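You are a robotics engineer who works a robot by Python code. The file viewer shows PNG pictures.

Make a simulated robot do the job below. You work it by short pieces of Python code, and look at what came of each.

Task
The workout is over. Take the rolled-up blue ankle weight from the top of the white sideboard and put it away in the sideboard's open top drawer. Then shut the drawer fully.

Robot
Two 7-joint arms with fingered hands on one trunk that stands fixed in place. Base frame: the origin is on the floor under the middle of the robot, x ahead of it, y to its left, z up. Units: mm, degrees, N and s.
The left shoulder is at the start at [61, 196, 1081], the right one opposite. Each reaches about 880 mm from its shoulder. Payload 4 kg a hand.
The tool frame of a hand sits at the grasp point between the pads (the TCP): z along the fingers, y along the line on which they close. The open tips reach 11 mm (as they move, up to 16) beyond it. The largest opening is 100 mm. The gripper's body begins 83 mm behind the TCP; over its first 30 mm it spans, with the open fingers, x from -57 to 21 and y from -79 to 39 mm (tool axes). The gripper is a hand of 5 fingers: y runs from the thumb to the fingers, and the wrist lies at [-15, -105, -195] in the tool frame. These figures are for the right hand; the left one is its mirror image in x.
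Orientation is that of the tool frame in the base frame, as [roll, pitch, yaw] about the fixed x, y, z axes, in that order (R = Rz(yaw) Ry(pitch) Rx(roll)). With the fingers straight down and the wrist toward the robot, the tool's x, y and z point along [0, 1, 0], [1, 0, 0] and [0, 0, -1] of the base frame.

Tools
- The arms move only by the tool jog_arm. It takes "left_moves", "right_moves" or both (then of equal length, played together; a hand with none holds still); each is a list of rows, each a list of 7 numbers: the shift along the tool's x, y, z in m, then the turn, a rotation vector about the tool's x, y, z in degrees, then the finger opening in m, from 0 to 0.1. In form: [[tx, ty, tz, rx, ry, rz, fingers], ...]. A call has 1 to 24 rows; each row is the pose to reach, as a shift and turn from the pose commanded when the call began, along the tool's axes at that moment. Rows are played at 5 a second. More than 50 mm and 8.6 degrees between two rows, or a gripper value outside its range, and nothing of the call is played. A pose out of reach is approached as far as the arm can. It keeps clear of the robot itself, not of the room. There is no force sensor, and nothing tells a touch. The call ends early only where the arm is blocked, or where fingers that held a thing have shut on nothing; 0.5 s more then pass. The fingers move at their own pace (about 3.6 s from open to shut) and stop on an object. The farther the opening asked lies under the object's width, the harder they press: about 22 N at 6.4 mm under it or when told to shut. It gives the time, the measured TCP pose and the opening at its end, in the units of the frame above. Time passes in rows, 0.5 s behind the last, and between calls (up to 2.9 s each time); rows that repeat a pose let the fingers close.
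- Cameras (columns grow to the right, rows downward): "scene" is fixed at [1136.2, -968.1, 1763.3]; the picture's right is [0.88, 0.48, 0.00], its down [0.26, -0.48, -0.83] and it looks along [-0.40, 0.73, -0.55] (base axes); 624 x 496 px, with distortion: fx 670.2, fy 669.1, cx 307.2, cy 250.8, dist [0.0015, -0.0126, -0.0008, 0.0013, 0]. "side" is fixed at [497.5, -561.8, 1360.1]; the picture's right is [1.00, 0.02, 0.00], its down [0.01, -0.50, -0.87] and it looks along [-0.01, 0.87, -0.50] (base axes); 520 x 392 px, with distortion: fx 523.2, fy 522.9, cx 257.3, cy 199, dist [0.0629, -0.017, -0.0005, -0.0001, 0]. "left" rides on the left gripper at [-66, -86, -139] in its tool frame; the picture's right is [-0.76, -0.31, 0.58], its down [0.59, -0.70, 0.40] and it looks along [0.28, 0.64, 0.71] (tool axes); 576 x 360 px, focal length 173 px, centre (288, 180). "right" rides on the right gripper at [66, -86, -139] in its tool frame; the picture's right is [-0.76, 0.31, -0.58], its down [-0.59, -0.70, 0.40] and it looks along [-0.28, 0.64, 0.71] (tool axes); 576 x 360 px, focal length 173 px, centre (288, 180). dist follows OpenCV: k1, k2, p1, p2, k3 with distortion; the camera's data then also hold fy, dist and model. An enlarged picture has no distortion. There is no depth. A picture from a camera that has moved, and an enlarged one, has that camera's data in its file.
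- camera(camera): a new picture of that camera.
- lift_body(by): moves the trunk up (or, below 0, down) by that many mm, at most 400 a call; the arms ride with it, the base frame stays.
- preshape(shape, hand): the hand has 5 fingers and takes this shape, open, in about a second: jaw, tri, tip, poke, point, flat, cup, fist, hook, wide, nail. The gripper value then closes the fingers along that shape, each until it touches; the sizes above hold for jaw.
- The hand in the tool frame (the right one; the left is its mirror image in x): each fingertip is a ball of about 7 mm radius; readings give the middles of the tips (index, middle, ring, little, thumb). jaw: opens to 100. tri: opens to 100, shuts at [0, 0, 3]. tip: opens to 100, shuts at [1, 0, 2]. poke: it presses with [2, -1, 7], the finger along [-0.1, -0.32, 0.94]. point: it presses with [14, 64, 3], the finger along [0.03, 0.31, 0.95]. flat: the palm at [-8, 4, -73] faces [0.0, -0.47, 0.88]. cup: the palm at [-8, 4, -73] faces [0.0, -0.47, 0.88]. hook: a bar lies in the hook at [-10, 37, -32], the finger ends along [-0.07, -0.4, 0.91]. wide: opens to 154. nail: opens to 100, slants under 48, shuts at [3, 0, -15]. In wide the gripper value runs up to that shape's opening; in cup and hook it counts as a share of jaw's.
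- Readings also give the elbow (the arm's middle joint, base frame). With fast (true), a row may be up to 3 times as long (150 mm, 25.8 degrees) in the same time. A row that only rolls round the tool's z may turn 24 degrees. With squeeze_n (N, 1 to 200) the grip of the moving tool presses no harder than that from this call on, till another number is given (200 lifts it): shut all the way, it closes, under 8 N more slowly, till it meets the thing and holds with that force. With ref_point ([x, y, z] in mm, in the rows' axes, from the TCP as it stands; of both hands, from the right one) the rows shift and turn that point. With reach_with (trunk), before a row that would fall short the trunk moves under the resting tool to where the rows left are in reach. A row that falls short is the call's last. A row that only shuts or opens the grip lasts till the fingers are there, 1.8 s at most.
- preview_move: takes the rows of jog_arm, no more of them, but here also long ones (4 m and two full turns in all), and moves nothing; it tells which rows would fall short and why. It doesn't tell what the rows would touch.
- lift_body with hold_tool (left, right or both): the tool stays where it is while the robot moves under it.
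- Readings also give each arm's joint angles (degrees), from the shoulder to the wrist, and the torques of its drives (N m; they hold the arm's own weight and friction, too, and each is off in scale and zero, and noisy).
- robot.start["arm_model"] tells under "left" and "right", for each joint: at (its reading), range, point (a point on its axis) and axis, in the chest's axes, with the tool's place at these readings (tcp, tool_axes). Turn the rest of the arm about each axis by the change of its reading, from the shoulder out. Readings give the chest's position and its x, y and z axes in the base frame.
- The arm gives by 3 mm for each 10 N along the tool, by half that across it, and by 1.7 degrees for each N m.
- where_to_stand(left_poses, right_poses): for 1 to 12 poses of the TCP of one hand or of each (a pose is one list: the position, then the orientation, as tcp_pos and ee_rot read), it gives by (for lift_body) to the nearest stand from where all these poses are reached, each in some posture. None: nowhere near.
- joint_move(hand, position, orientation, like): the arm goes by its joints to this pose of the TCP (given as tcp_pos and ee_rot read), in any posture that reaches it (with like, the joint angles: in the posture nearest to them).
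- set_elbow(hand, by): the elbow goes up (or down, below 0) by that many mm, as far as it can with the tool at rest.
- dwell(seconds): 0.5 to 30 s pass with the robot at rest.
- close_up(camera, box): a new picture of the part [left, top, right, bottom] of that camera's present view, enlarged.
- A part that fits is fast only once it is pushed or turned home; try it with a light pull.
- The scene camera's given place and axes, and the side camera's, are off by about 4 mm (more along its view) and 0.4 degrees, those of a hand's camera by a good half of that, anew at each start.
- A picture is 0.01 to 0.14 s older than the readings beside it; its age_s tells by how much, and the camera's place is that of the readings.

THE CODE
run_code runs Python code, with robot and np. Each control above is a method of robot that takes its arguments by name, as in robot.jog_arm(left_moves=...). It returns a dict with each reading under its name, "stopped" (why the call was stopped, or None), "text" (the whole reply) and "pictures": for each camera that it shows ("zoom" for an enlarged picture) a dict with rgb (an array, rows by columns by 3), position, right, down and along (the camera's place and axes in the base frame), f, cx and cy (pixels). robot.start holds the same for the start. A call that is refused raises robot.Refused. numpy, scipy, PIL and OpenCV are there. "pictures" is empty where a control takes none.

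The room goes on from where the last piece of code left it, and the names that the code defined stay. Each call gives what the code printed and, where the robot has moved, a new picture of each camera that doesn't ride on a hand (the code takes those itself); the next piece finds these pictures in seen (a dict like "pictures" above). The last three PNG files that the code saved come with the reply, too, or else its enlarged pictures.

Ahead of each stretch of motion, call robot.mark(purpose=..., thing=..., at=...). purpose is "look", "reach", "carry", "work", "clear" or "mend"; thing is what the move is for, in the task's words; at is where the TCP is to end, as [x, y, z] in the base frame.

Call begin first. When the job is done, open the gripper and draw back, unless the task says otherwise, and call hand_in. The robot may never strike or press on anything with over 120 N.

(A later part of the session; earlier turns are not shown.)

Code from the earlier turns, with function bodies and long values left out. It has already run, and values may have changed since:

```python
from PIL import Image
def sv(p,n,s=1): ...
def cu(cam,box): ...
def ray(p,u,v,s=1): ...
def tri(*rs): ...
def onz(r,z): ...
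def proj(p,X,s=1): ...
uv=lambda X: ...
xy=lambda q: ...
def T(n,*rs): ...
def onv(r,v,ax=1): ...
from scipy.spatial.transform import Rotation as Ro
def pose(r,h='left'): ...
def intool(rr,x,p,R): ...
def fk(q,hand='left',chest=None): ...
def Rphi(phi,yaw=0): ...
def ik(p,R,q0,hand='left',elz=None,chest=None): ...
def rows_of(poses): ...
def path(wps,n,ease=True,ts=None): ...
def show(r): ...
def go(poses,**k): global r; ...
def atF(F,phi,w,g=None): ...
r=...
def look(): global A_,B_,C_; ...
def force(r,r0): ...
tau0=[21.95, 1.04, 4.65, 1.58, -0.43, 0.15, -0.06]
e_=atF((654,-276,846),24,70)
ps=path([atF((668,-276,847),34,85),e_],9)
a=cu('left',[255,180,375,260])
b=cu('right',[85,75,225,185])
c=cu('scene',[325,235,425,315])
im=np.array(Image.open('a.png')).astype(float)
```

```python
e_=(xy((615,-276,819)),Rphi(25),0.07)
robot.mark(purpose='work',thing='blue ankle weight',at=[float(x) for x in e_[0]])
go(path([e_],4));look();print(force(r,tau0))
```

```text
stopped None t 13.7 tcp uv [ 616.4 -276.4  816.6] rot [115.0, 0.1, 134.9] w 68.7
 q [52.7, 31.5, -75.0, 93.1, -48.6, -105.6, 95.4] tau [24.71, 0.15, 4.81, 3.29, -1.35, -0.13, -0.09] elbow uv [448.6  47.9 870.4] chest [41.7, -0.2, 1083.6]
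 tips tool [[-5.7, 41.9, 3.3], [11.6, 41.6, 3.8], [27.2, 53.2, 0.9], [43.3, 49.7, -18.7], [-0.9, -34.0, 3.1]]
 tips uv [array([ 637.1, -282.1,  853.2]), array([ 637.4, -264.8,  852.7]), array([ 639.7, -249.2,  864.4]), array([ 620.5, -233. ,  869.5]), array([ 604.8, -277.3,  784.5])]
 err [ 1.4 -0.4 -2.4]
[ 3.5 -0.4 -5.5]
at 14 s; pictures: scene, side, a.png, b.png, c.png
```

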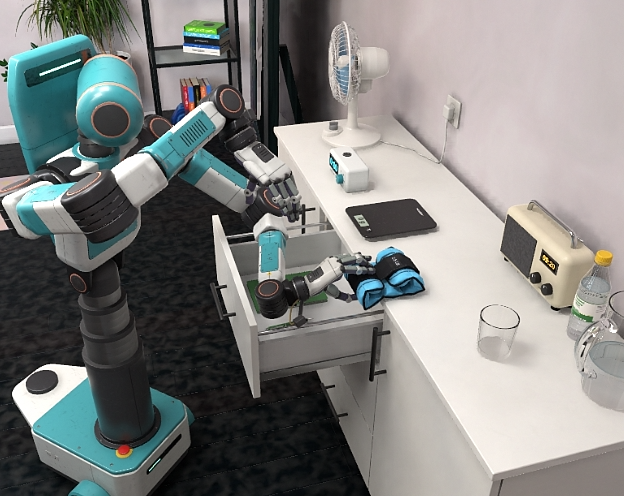

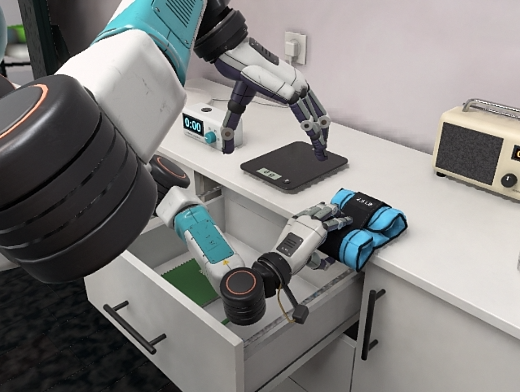

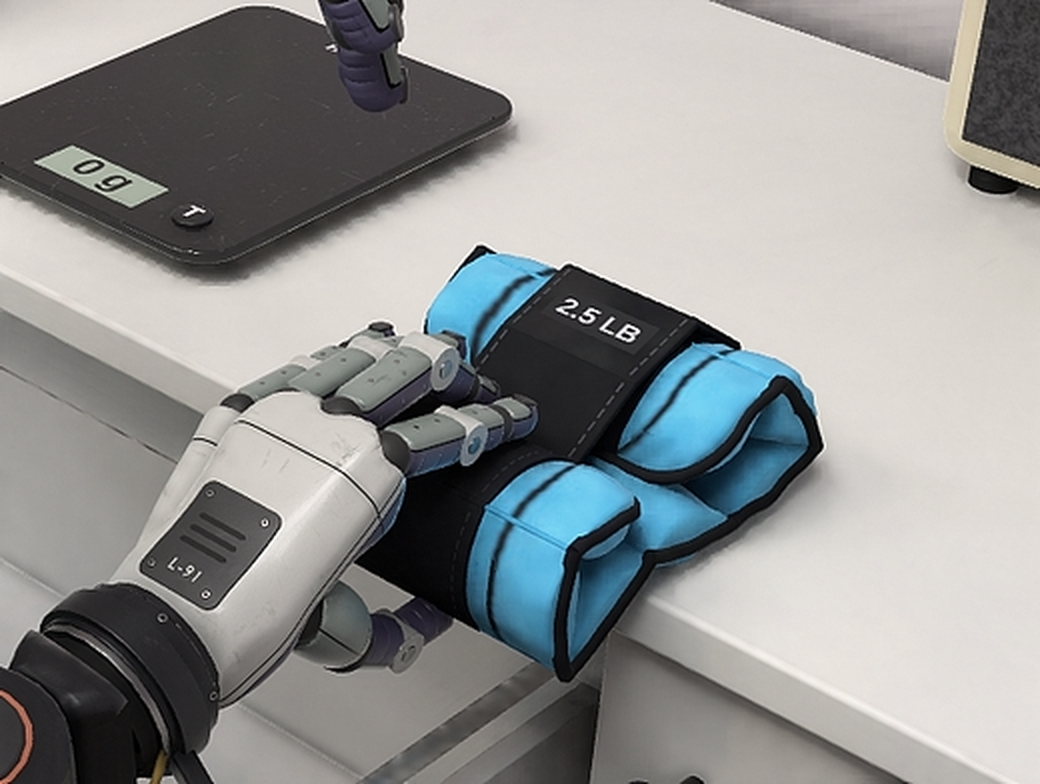

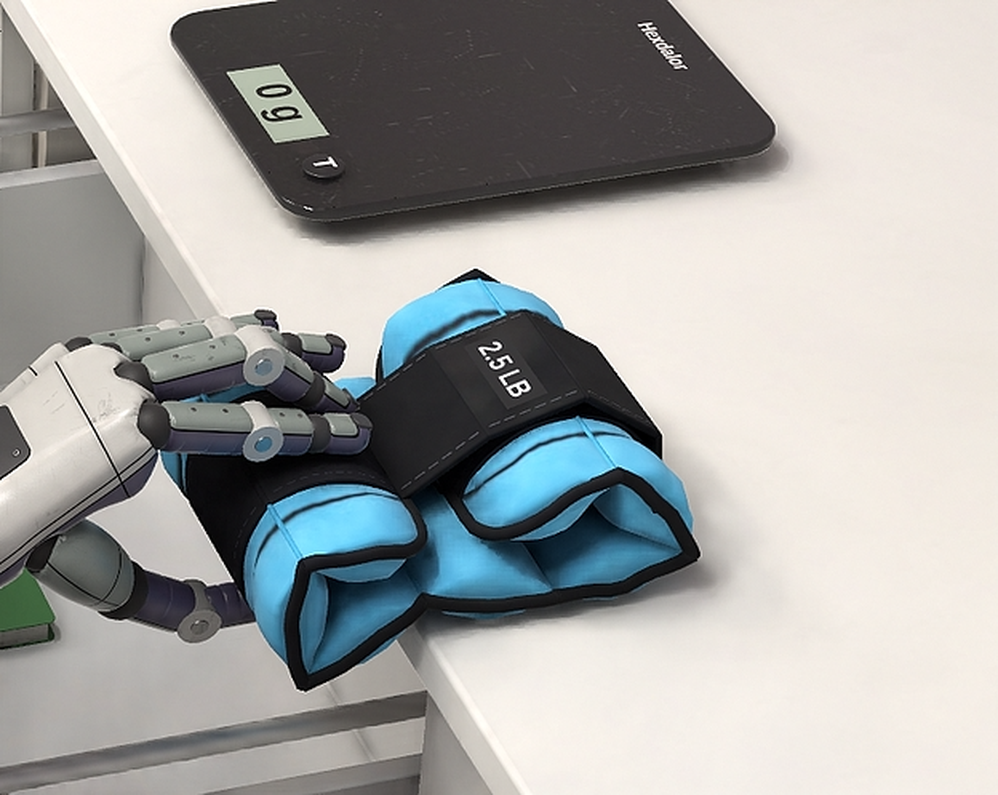

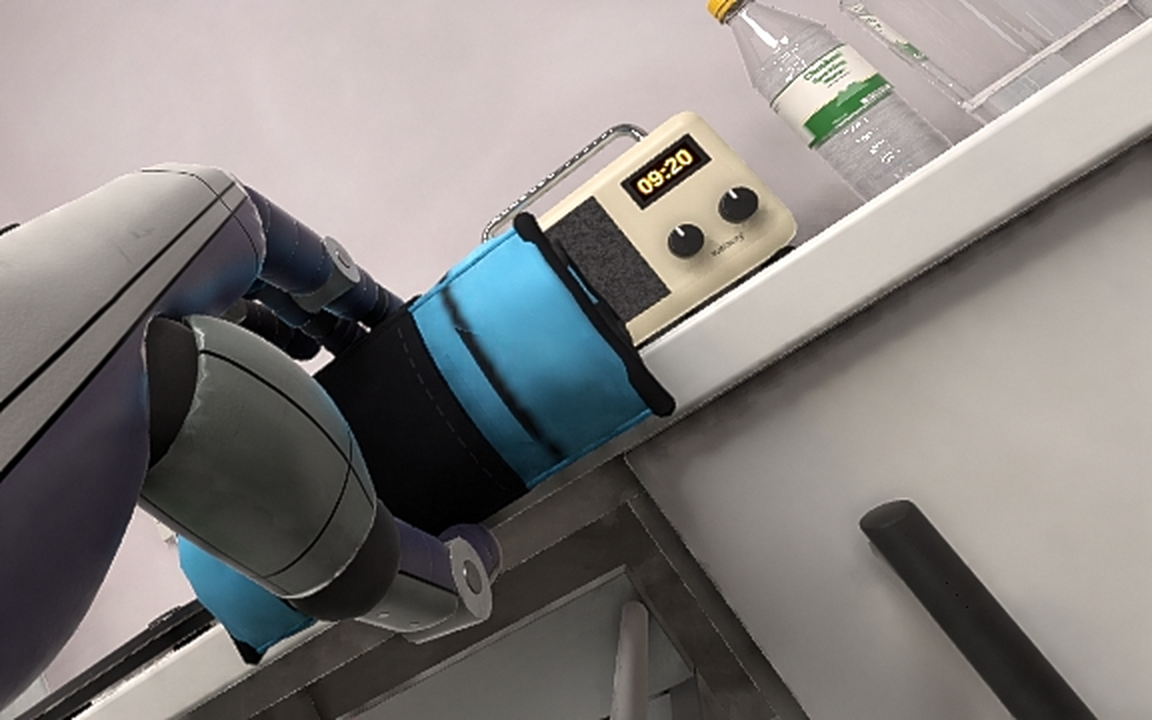

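```python
e_=atF((661,-276,849),25,82)
robot.mark(purpose='reach',thing='blue ankle weight',at=[float(x) for x in e_[0]])
ps=[(xy(p),Rphi(25),0.082) for p in [(615,-276,815),(615,-276,811),(617,-276,808),(622,-276,807),(628,-276,807),(634,-276,807)]]+[e_]
print(uv(e_[0]))
go(ps);look();print(force(r,tau0))
```

```text
[ 638.  -276.   806.8]
stopped None t 16.0 tcp uv [ 633.6 -276.3  805. ] rot [114.7, 0.0, 134.8] w 82.7
 q [47.8, 29.9, -67.3, 89.0, -53.3, -98.8, 95.0] tau [25.78, 2.95, 6.12, 0.84, -0.78, -0.05, 0.09] elbow uv [433.5  51.2 849.7] chest [42.1, 0.3, 1083.6]
 tips tool [[-5.7, 46.9, 2.2], [11.3, 46.7, 4.3], [28.0, 48.3, 0.6], [42.7, 47.6, -18.1], [-0.3, -51.2, 3.0]]
 tips uv [array([ 655.1, -282.1,  846.7]), array([ 657. , -265.1,  845.6]), array([ 654.4, -248.4,  848.6]), array([ 637.2, -233.6,  855.8]), array([ 614.9, -276.6,  757.2])]
 err [-4.4 -0.3 -1.8]
[-6.   1.5 -3.3]
at 16 s; pictures: scene, side, a.png, b.png, c.png
```

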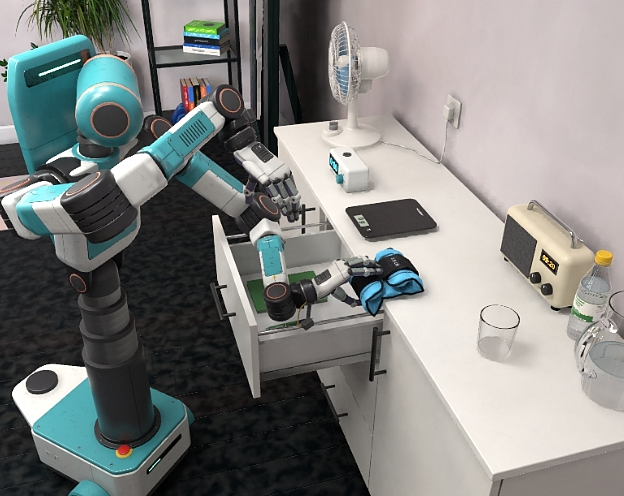

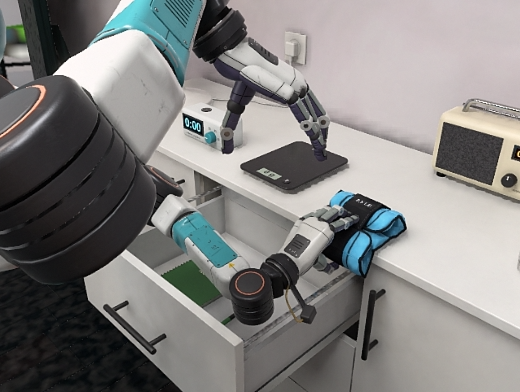

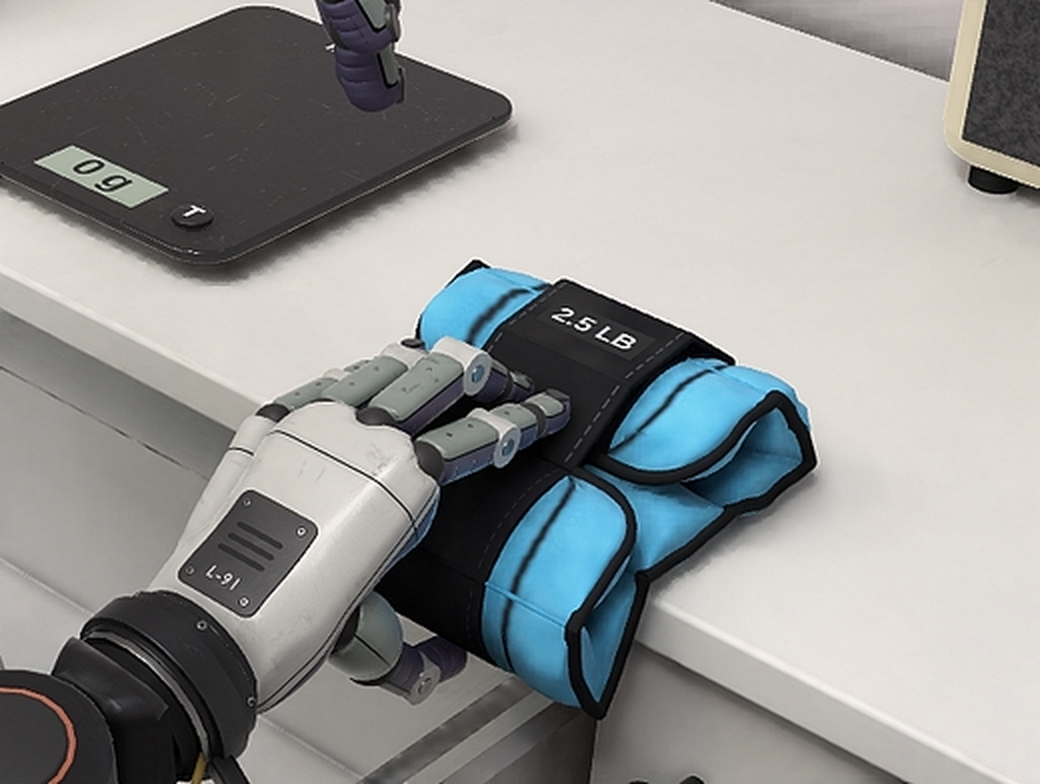

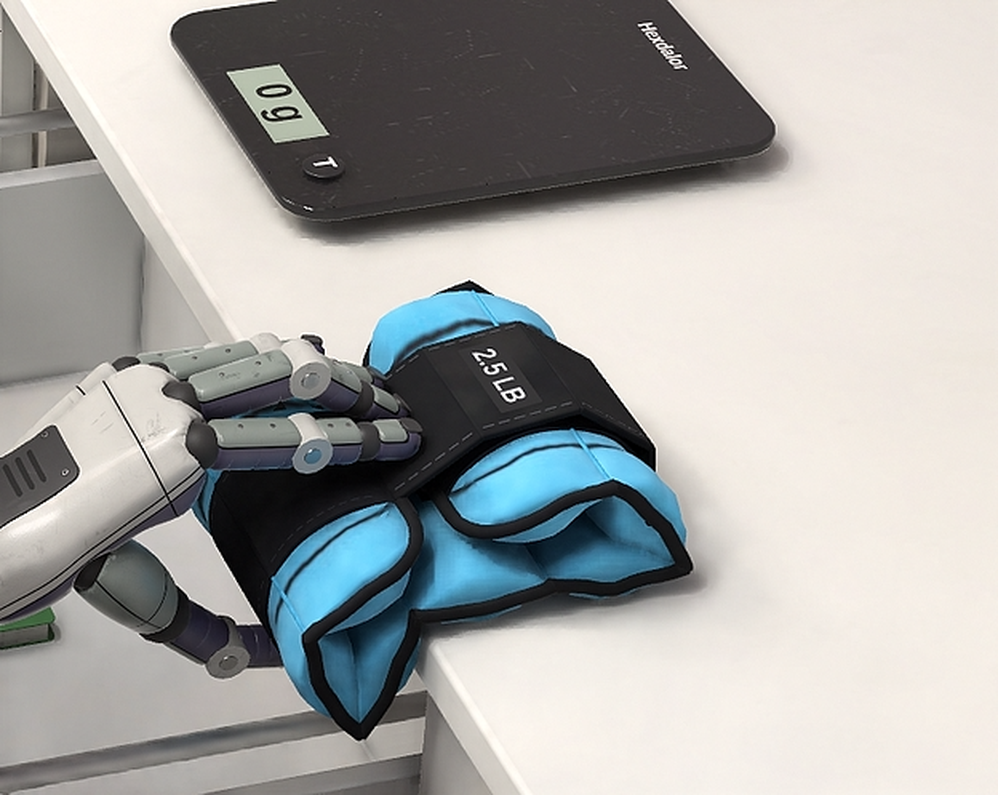

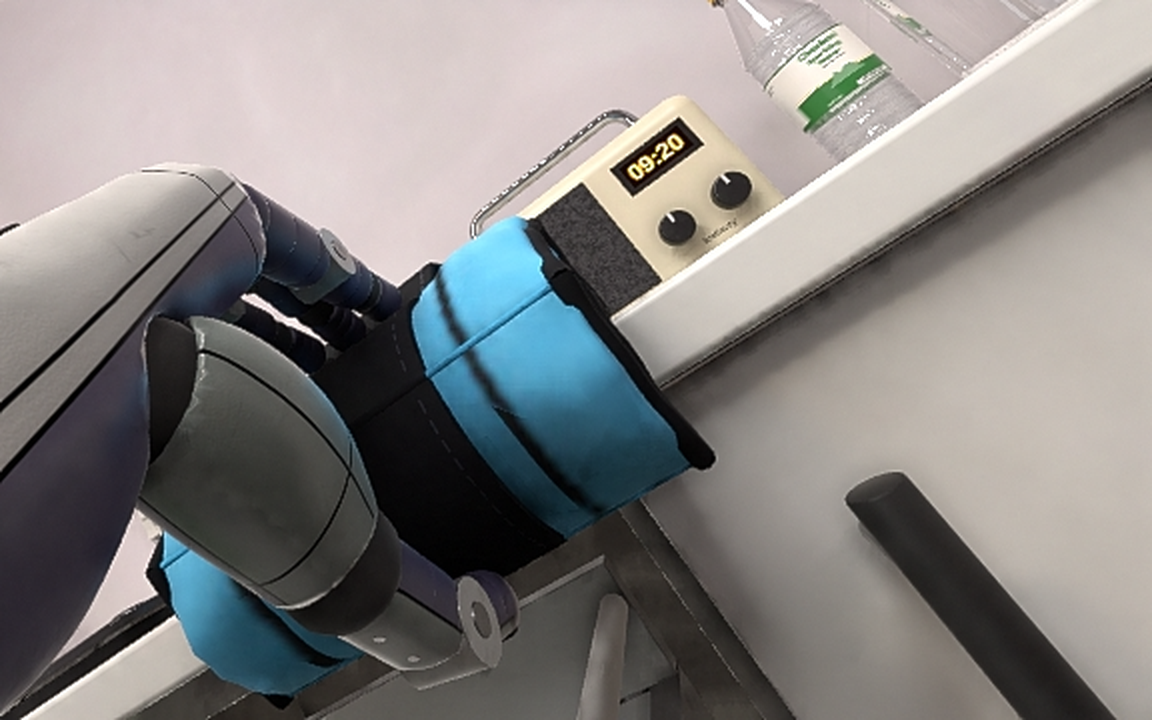

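```python
for n,a,b_ in [('corner',(597,712),(360,734)),('apex',(573,632),(311,637)),('end1',(628,535),(411,560)),('h34',(643,578),(415,617)),('h45',(724,514),(549,584)),('back corner',(811,462),(687,568)),('back apex',(776,394),(617,487)),('end7',(640,477),(462,533))]:
    T(n,ray(A_,*a,2),ray(B_,*b_,1.6))
T('corner3',ray(C_,706,461,2),ray(A_,597,712,2),ray(B_,360,734,1.6))
T('apex3',ray(C_,556,281,2),ray(A_,573,632,2),ray(B_,311,637,1.6))
for p in [(270,620),(273,578),(300,543),(345,514),(396,497),(483,440),(582,415),(653,460)]: print(onv(ray(B_,*p,1.6),-300))
a=cu('left',[255,190,375,270]);b=cu('right',[85,75,225,185]);c=cu('scene',[330,240,430,320])
sv(a,'a.png',2);sv(b,'b.png',2);sv(c,'c.png',2)
im=np.array(Image.open('a.png')).astype(float);Image.fromarray((255*(im/255)**0.55).astype(np.uint8)).save('a.png')
```

```text
corner [ 624.9 -338.   758. ] [1.8, 1.8]
apex [ 603.5 -337.6  805. ] [0.6, 0.6]
end1 [ 643.2 -329.3  823. ] [0.6, 0.6]
h34 [ 642.5 -338.5  807.3] [1.6, 1.6]
h45 [ 694.4 -336.5  808.9] [1.3, 1.3]
back corner [ 747.  -339.5  807.9] [2.0, 2.0]
back apex [ 716.5 -337.9  849.3] [2.3, 2.3]
end7 [ 667.9 -317.3  825.7] [3.0, 3.0]
corner3 [ 625.2 -337.   758.3] [1.8, 1.0, 2.6]
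apex3 [ 602.8 -336.8  806.5] [3.4, 1.1, 2.3]
[ 602.8 -300.   784.2]
[ 603.1 -300.   803.2]
[ 612.8 -300.   816.8]
[ 629.5 -300.   826.2]
[ 648.8 -300.   829.7]
[ 681.1 -300.   848.3]
[ 719.2 -300.   851.7]
[ 749.5 -300.   825.7]
at 16 s; pictures: b.png, c.png, a.png
```

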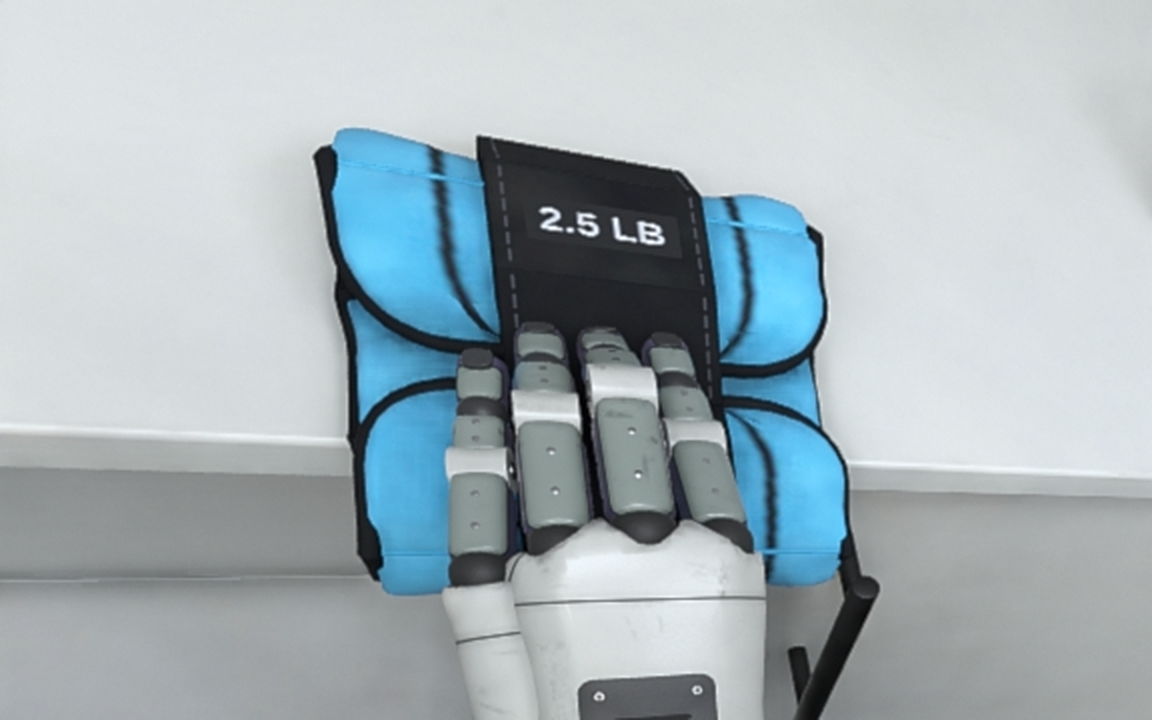

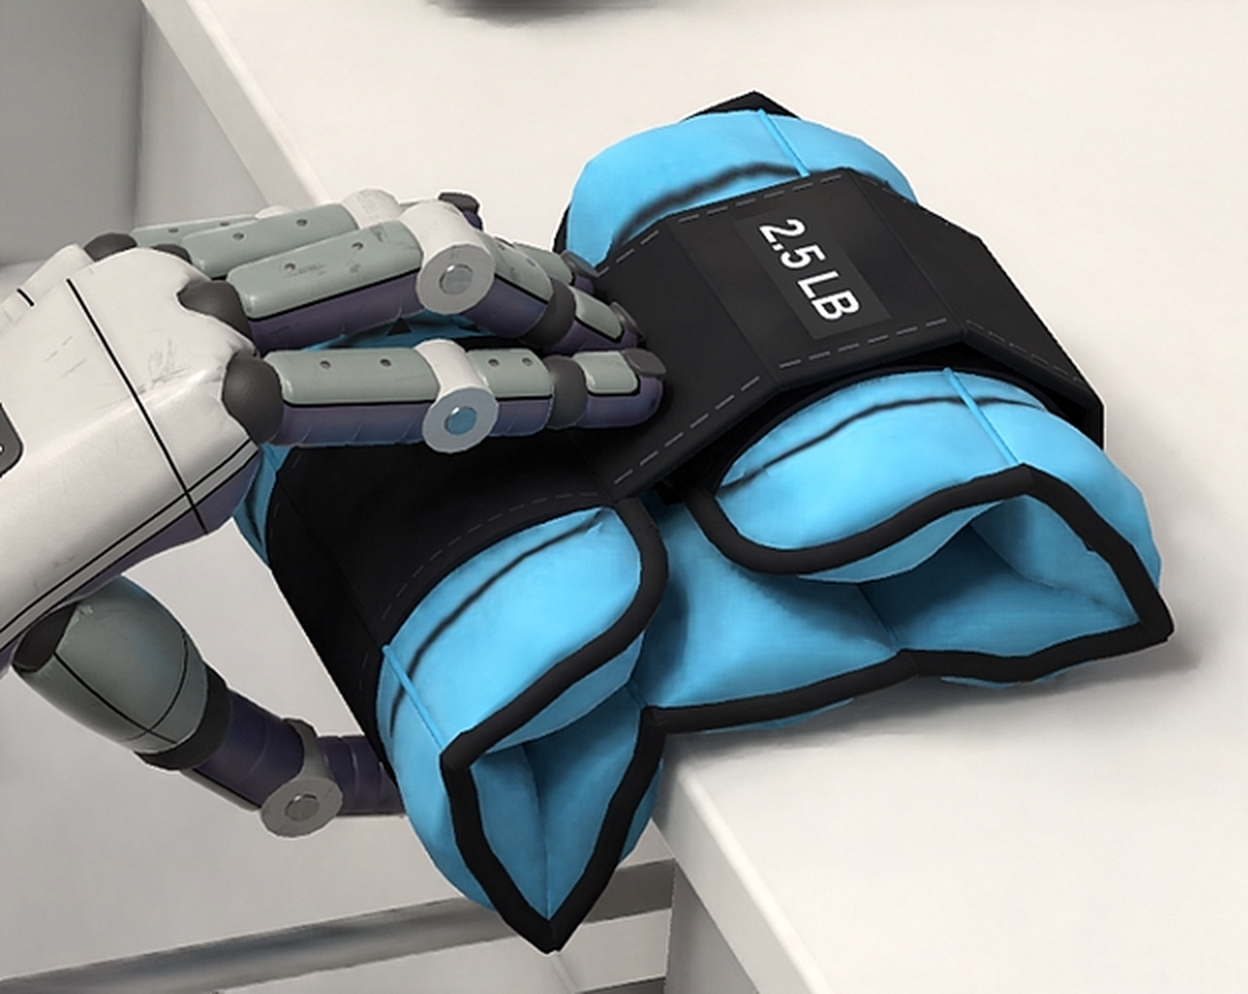

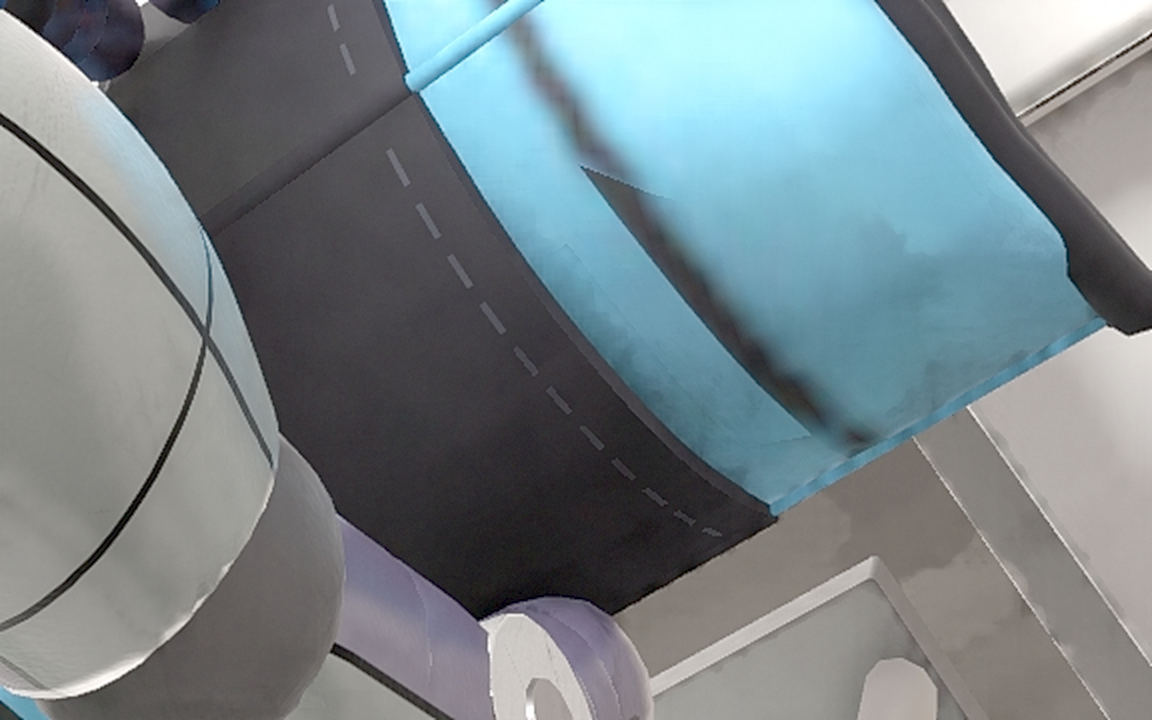

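```python
robot.mark(purpose='mend',thing='blue ankle weight',at=[float(x) for x in xy((659,-276,799))])
ps=[(xy(p),Rphi(25),0.110) for p in [(636,-276,805),(636,-276,803),(637,-276,801.5),(640,-276,800.5),(646,-276,800),(653,-276,800),(659,-276,800)]]
go(ps);look();print(force(r,tau0))
```

```text
stopped None t 17.9 tcp uv [ 656.1 -277.3  801.9] rot [114.3, 0.1, 134.7] w 111.8
 q [48.4, 29.9, -66.5, 85.0, -53.1, -95.7, 97.4] tau [23.69, 2.85, 5.39, 1.03, -0.25, -0.03, -0.09] elbow uv [435.4  49.6 853.6] chest [42.0, 0.2, 1083.6]
 tips tool [[-6.3, 61.1, -2.7], [10.7, 63.0, 0.9], [27.8, 62.0, -2.1], [42.5, 57.7, -23.3], [-0.2, -63.3, 0.1]]
 tips uv [array([ 678.7, -283.6,  858.7]), array([ 682.9, -266.7,  858.9]), array([ 679.8, -249.6,  859.2]), array([ 658.8, -234.7,  864. ]), array([ 630.1, -277.5,  744.2])]
 err [-2.9 -1.3  1.9]
[-3.7 -0.1 -1.3]
at 18 s; pictures: scene, side, a.png, b.png, c.png
```

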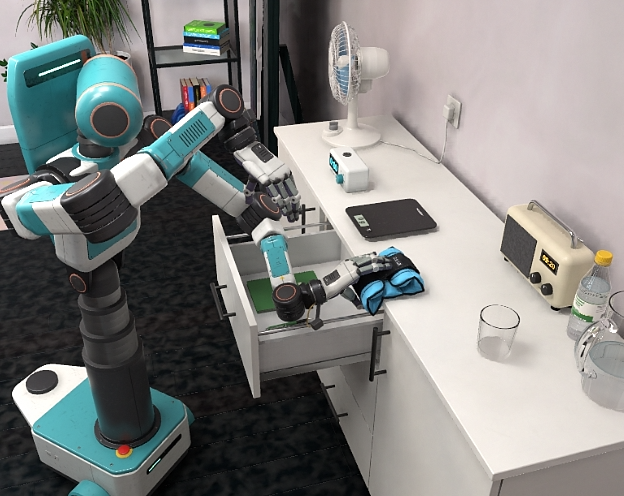

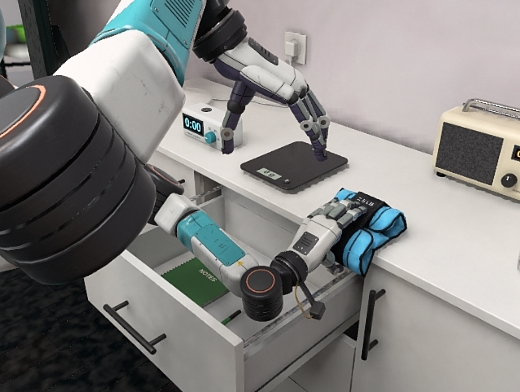

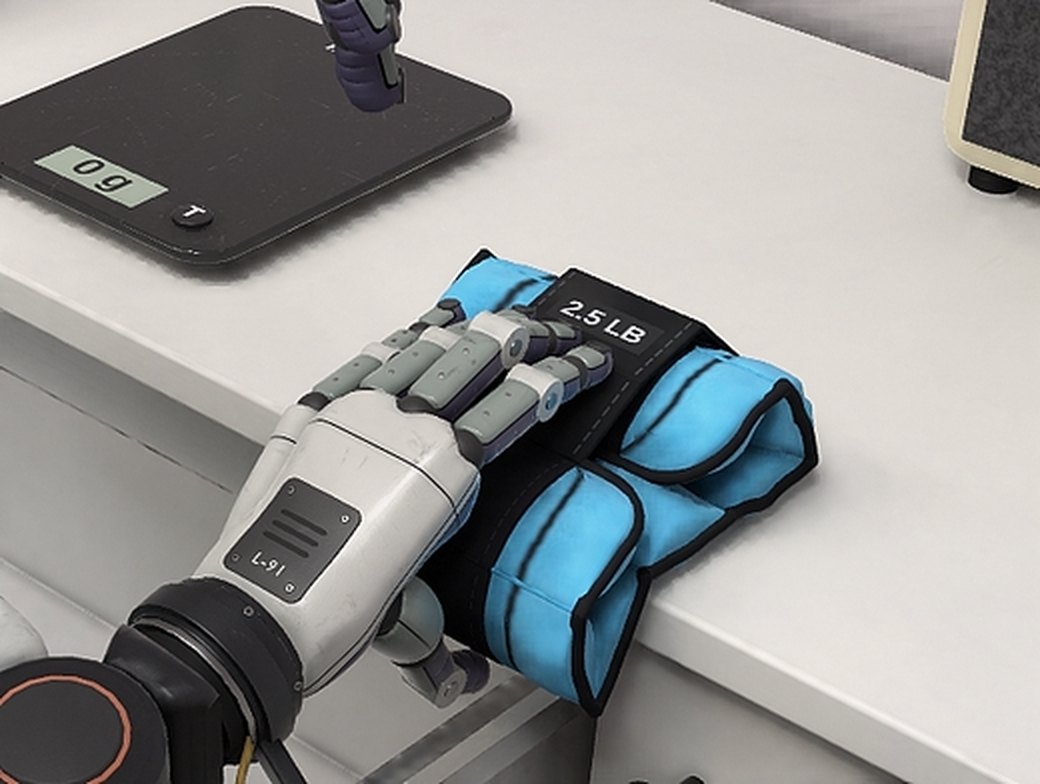

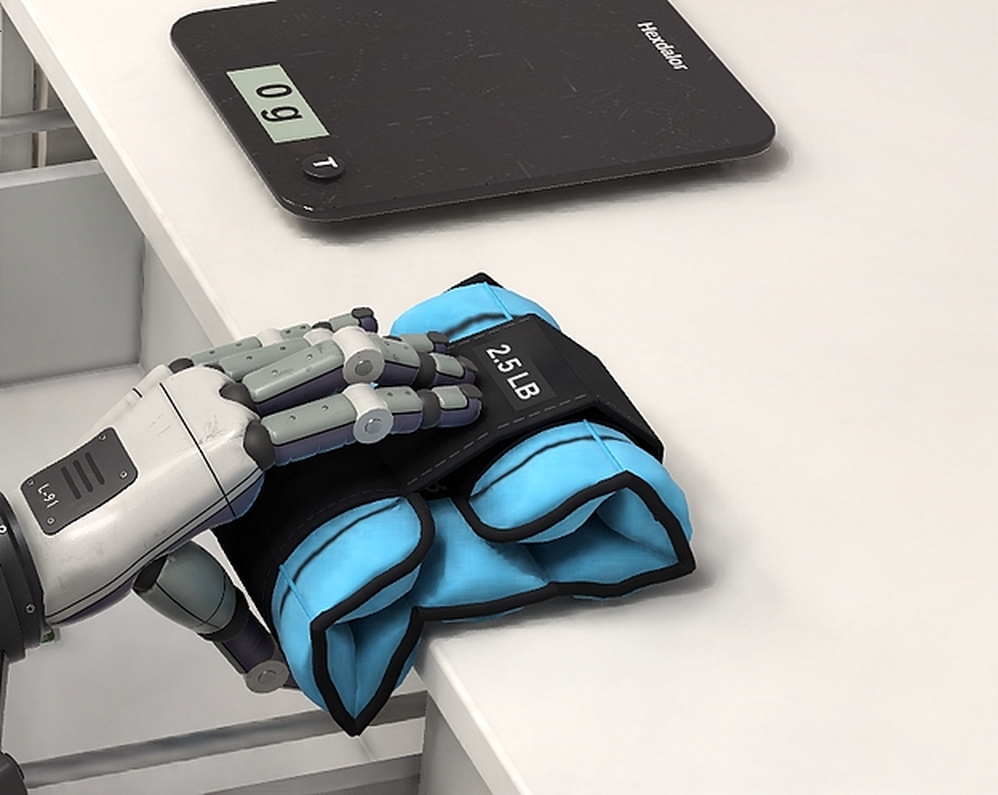

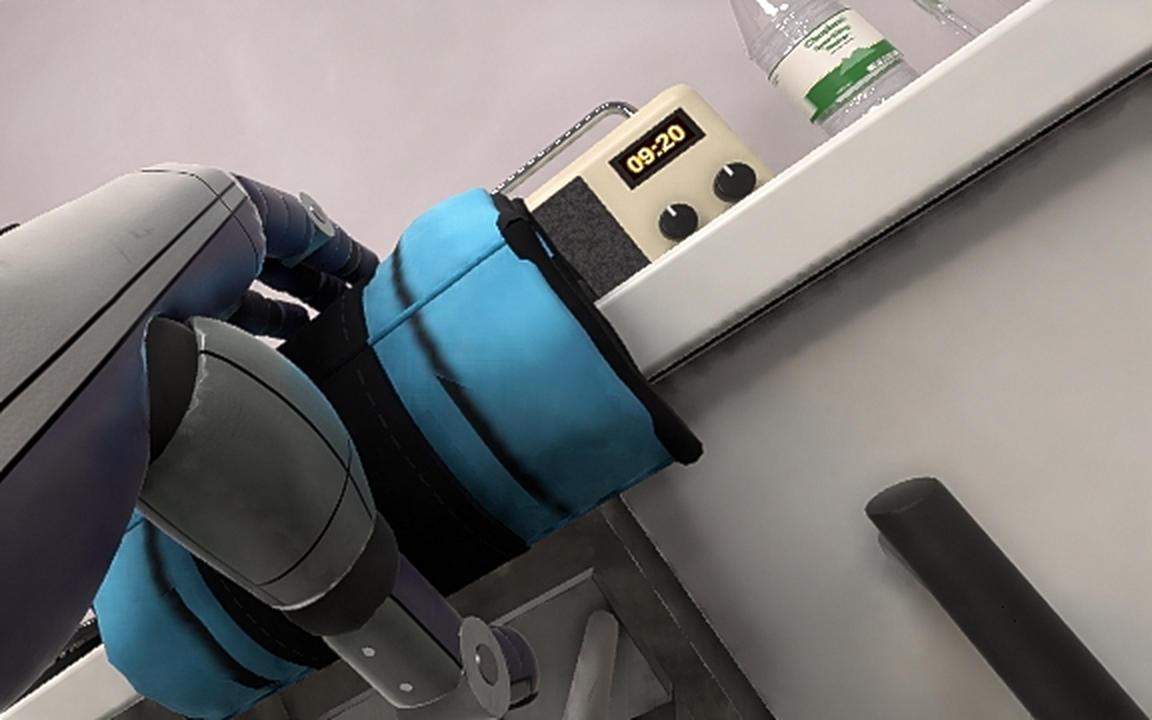

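```python
robot.mark(purpose='reach',thing='blue ankle weight',at=[float(x) for x in xy((626,-276,833))])
ps=[(xy(p),Rphi(f),g) for p,f,g in [((661,-276,802),25,.104),((661,-276,805),25,.098),((660,-276,808),25,.093),((656,-276,811),25,.089),((650,-276,814),24.5,.086),((643,-276,818),24,.083),((636,-276,823),23,.080),((630,-276,828),22,.078),((626,-276,833),22,.078)]]
go(ps);look();print(force(r,tau0))
```

```text
stopped None t 20.2 tcp uv [ 626.9 -275.3  831.3] rot [111.9, 0.0, 135.1] w 78.0
 q [48.9, 30.7, -68.2, 92.1, -55.4, -100.9, 92.4] tau [27.39, 1.86, 6.59, 3.98, -1.71, -0.02, -0.04] elbow uv [438.8  53.3 855.3] chest [41.3, -0.7, 1084.2]
 tips tool [[-5.2, 42.4, 2.4], [11.1, 47.3, 3.8], [28.6, 55.3, 1.1], [43.8, 48.3, -17.3], [-1.1, -44.7, 4.8]]
 tips uv [array([ 645. , -280.5,  869.7]), array([ 648.1, -264.2,  873.8]), array([ 648.5, -246.7,  882.2]), array([ 628.8, -231.5,  882.6]), array([ 614.7, -276.5,  788. ])]
 err [ 0.9  0.7 -1.7]
[ 1.1 -0.9 -9.5]
at 21 s; pictures: scene, side, a.png, b.png, c.png
```

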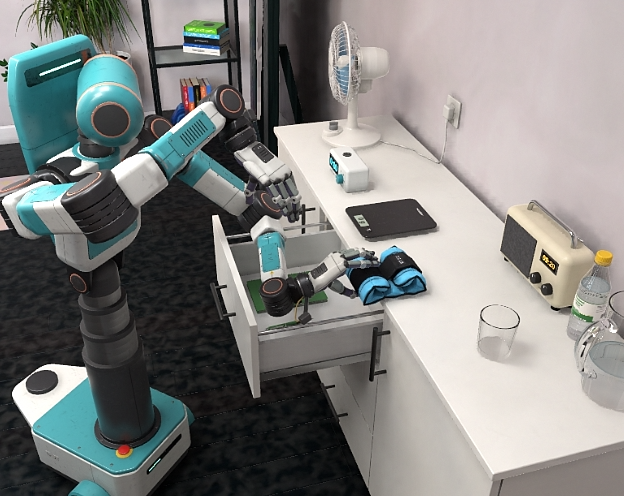

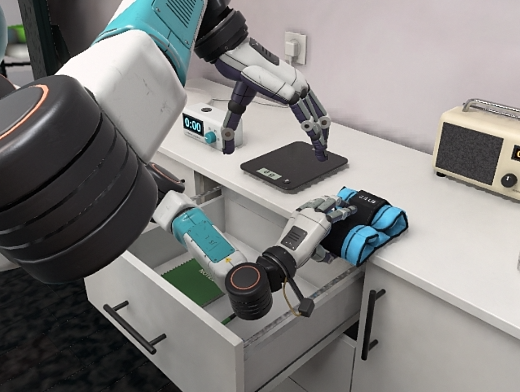

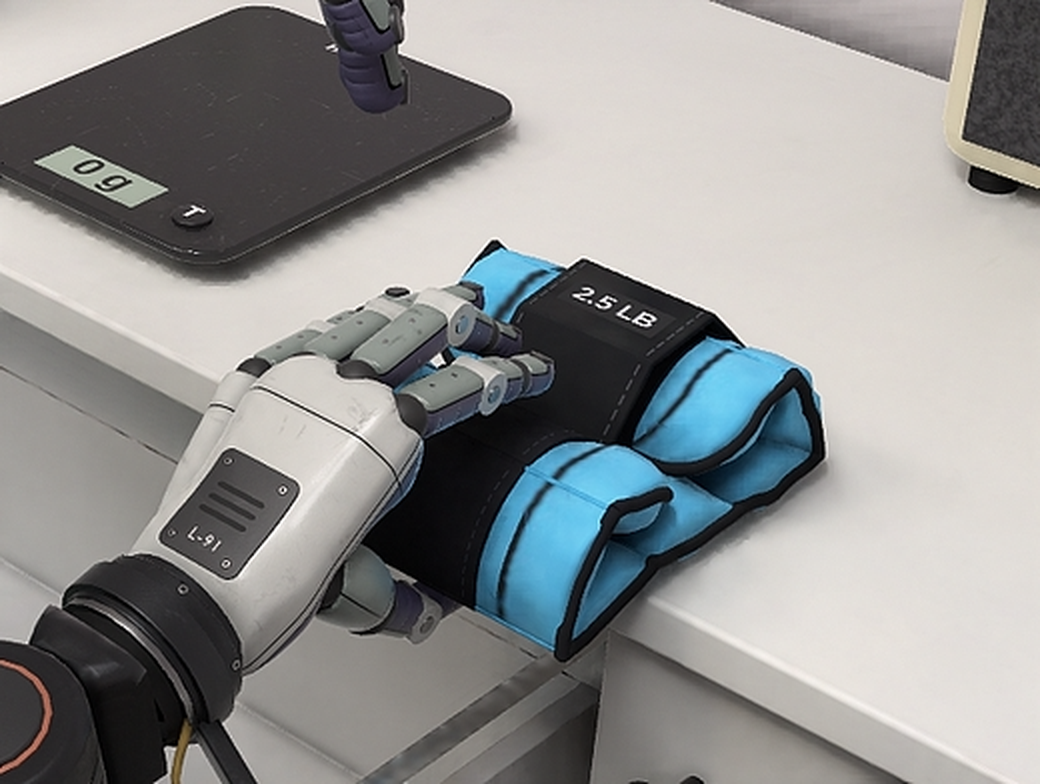

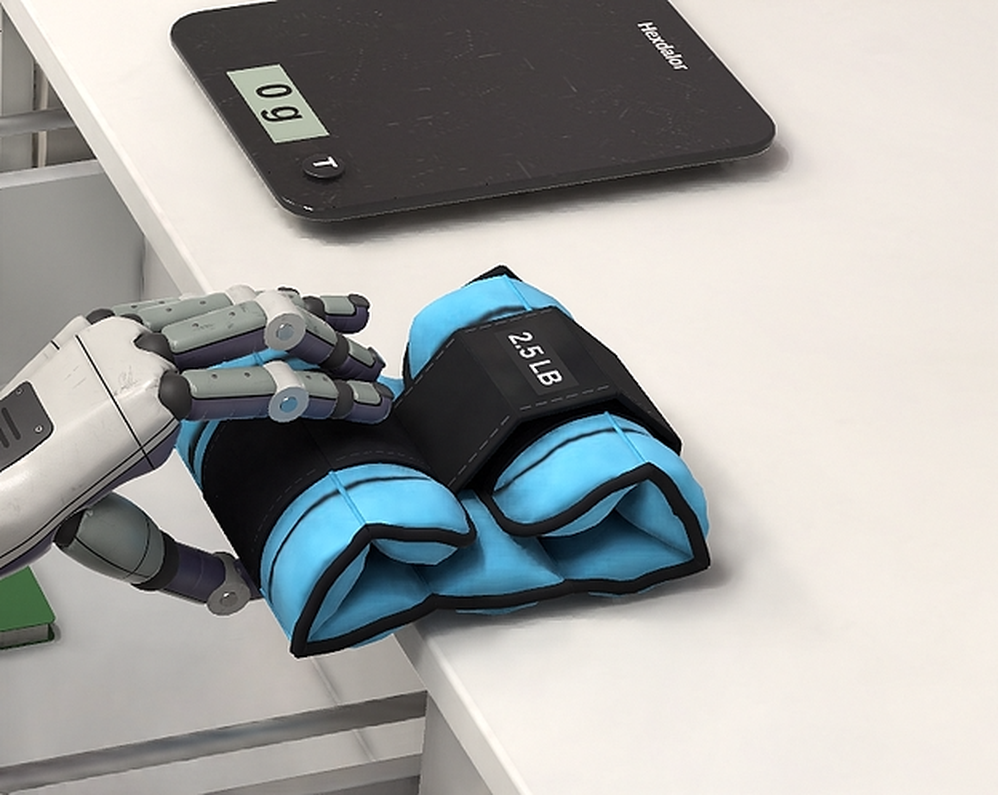

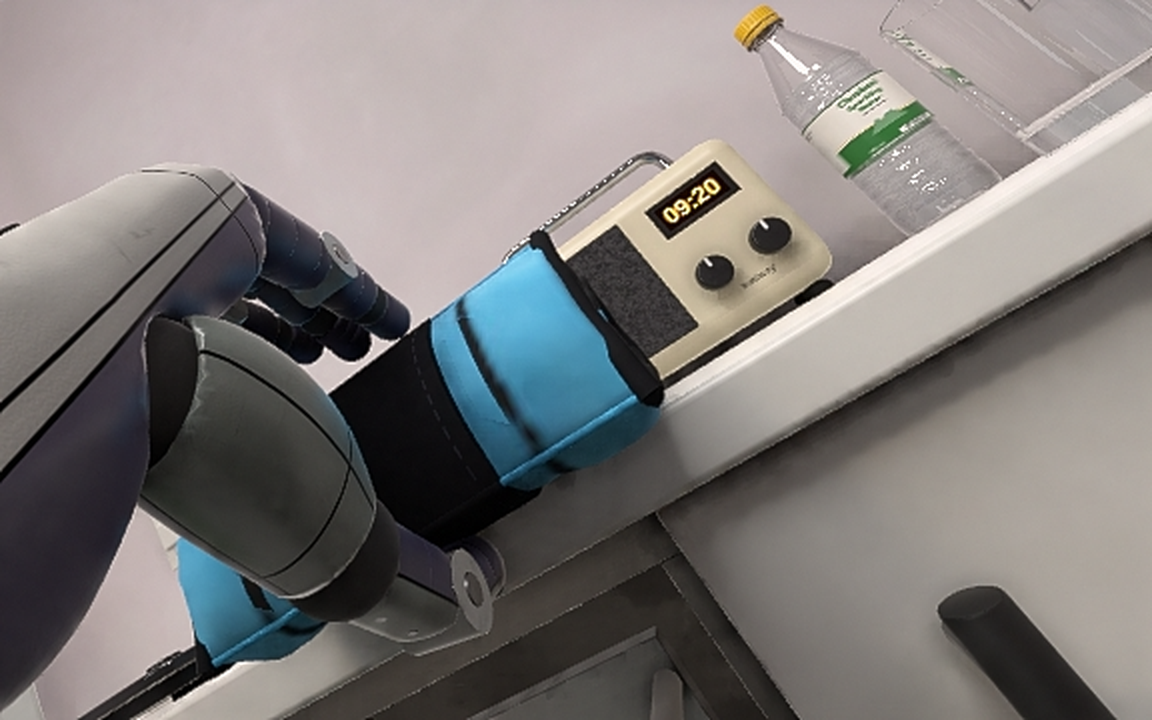

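```python
robot.mark(purpose='reach',thing='blue ankle weight',at=[float(x) for x in xy((645,-276,831))])
ps=[(xy(p),Rphi(f),g) for p,f,g in [((644,-276,830),23,.078),((645,-276,831),24,.078),((645,-276,831),24,0.0)]]
go(ps);look();print(force(r,tau0))
```

```text
stopped None t 23.9 tcp uv [ 644.3 -277.2  829.8] rot [114.3, -0.4, 135.0] w 44.0
 q [49.4, 31.1, -66.3, 90.8, -52.5, -98.2, 92.5] tau [27.56, 2.66, 6.16, 2.77, -1.46, -0.18, 0.16] elbow uv [440.   51.7 858.1] chest [41.2, -0.9, 1084.2]
 tips tool [[-6.1, 25.6, 4.4], [10.6, 25.8, 3.7], [27.5, 26.2, 0.2], [42.8, 24.5, -10.7], [-1.6, -44.2, 4.2]]
 tips uv [array([ 658.9, -283.4,  851.3]), array([ 658.3, -266.7,  851.9]), array([ 655.3, -249.9,  853.8]), array([ 644.6, -234.6,  856.8]), array([ 630. , -278.5,  787.8])]
 err [-0.7 -1.2 -1.2]
[-1.9 -0.1 -7.9]
at 24 s; pictures: scene, side, a.png, b.png, c.png
```

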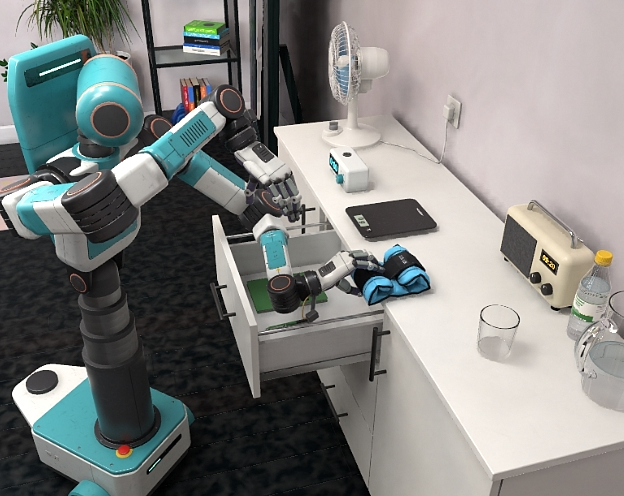

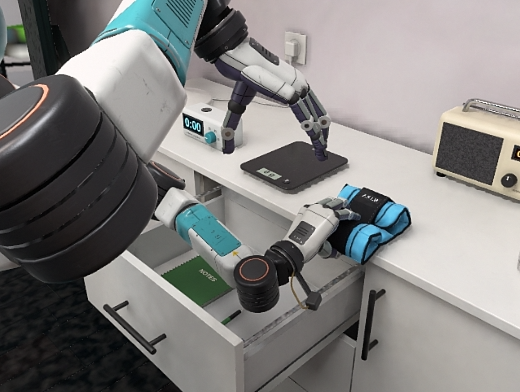

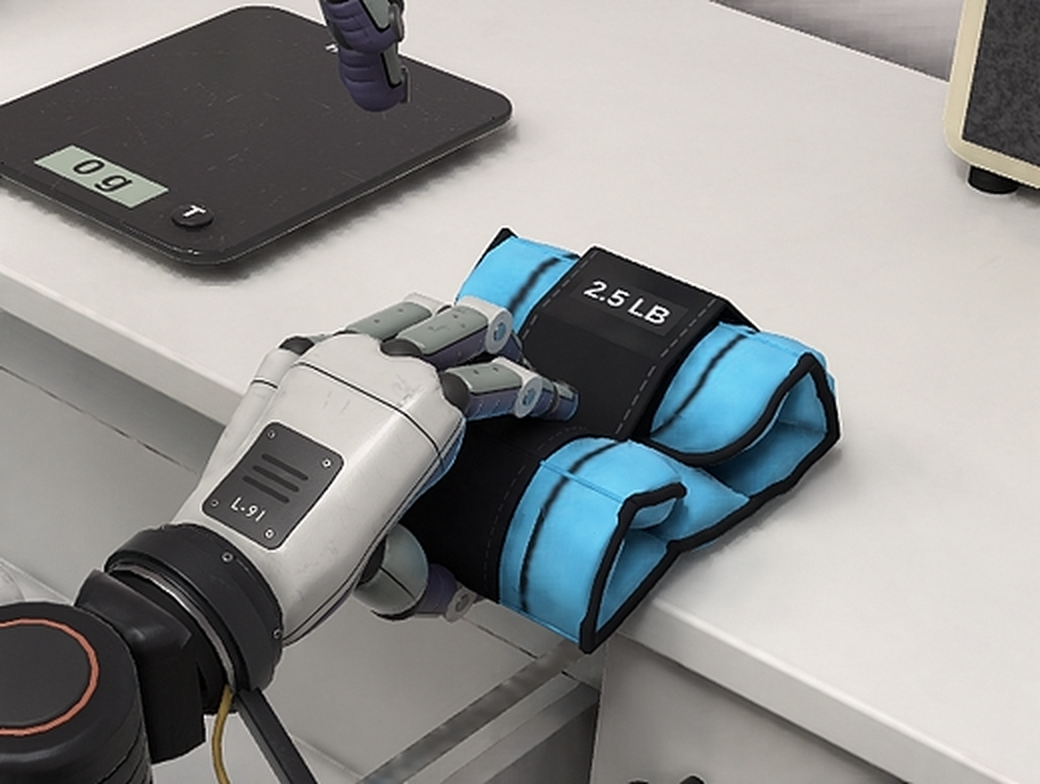

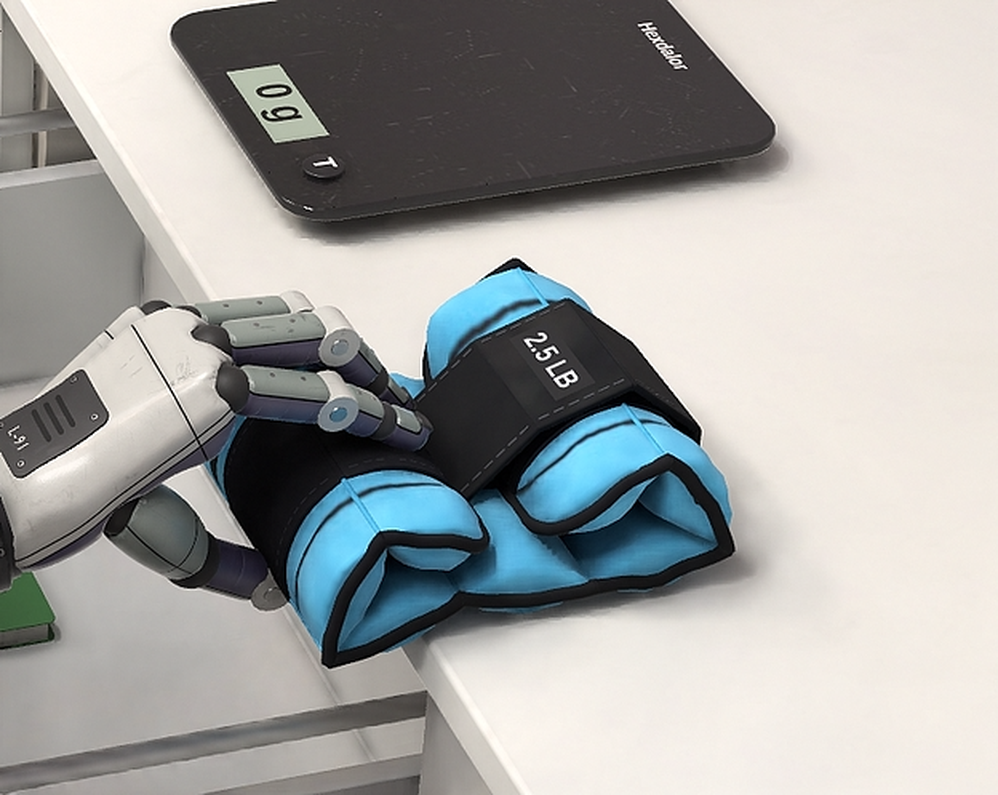

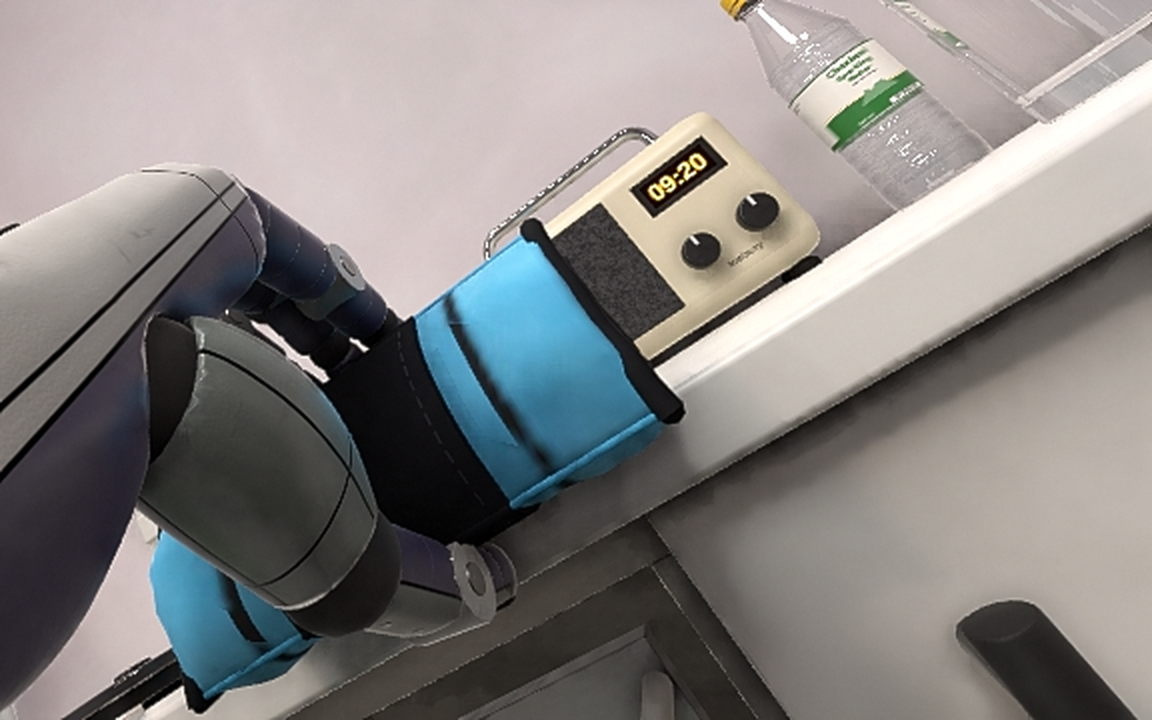

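```python
robot.mark(purpose='carry',thing='blue ankle weight',at=[float(x) for x in xy((570,-175,630))])
go(path([(xy((655,-270,895)),Rphi(36),0.0)],6));look();print(force(r,tau0))
```

```text
stopped None t 26.2 tcp uv [ 654.4 -270.3  894. ] rot [126.0, 0.1, 134.8] w 43.5
 q [53.5, 34.7, -57.5, 103.0, -36.6, -99.3, 79.7] tau [30.06, 1.94, 6.79, 4.44, -2.25, 0.47, 0.17] elbow uv [459.7  58.3 885.9] chest [41.6, -0.5, 1084.6]
 tips tool [[-6.2, 24.9, 4.5], [10.6, 25.8, 3.7], [27.5, 26.2, 0.2], [41.4, 25.6, -10.7], [-0.8, -43.8, 4.7]]
 tips uv [array([ 672.7, -276.6,  911.5]), array([ 672.6, -259.8,  912.7]), array([ 670.1, -242.8,  915. ]), array([ 661. , -228.9,  920.9]), array([ 632.5, -271.1,  855.8])]
 err [-0.6 -0.3 -1. ]
[  0.8   0.2 -12.4]
at 26 s; pictures: scene, side, a.png, b.png, c.png
```

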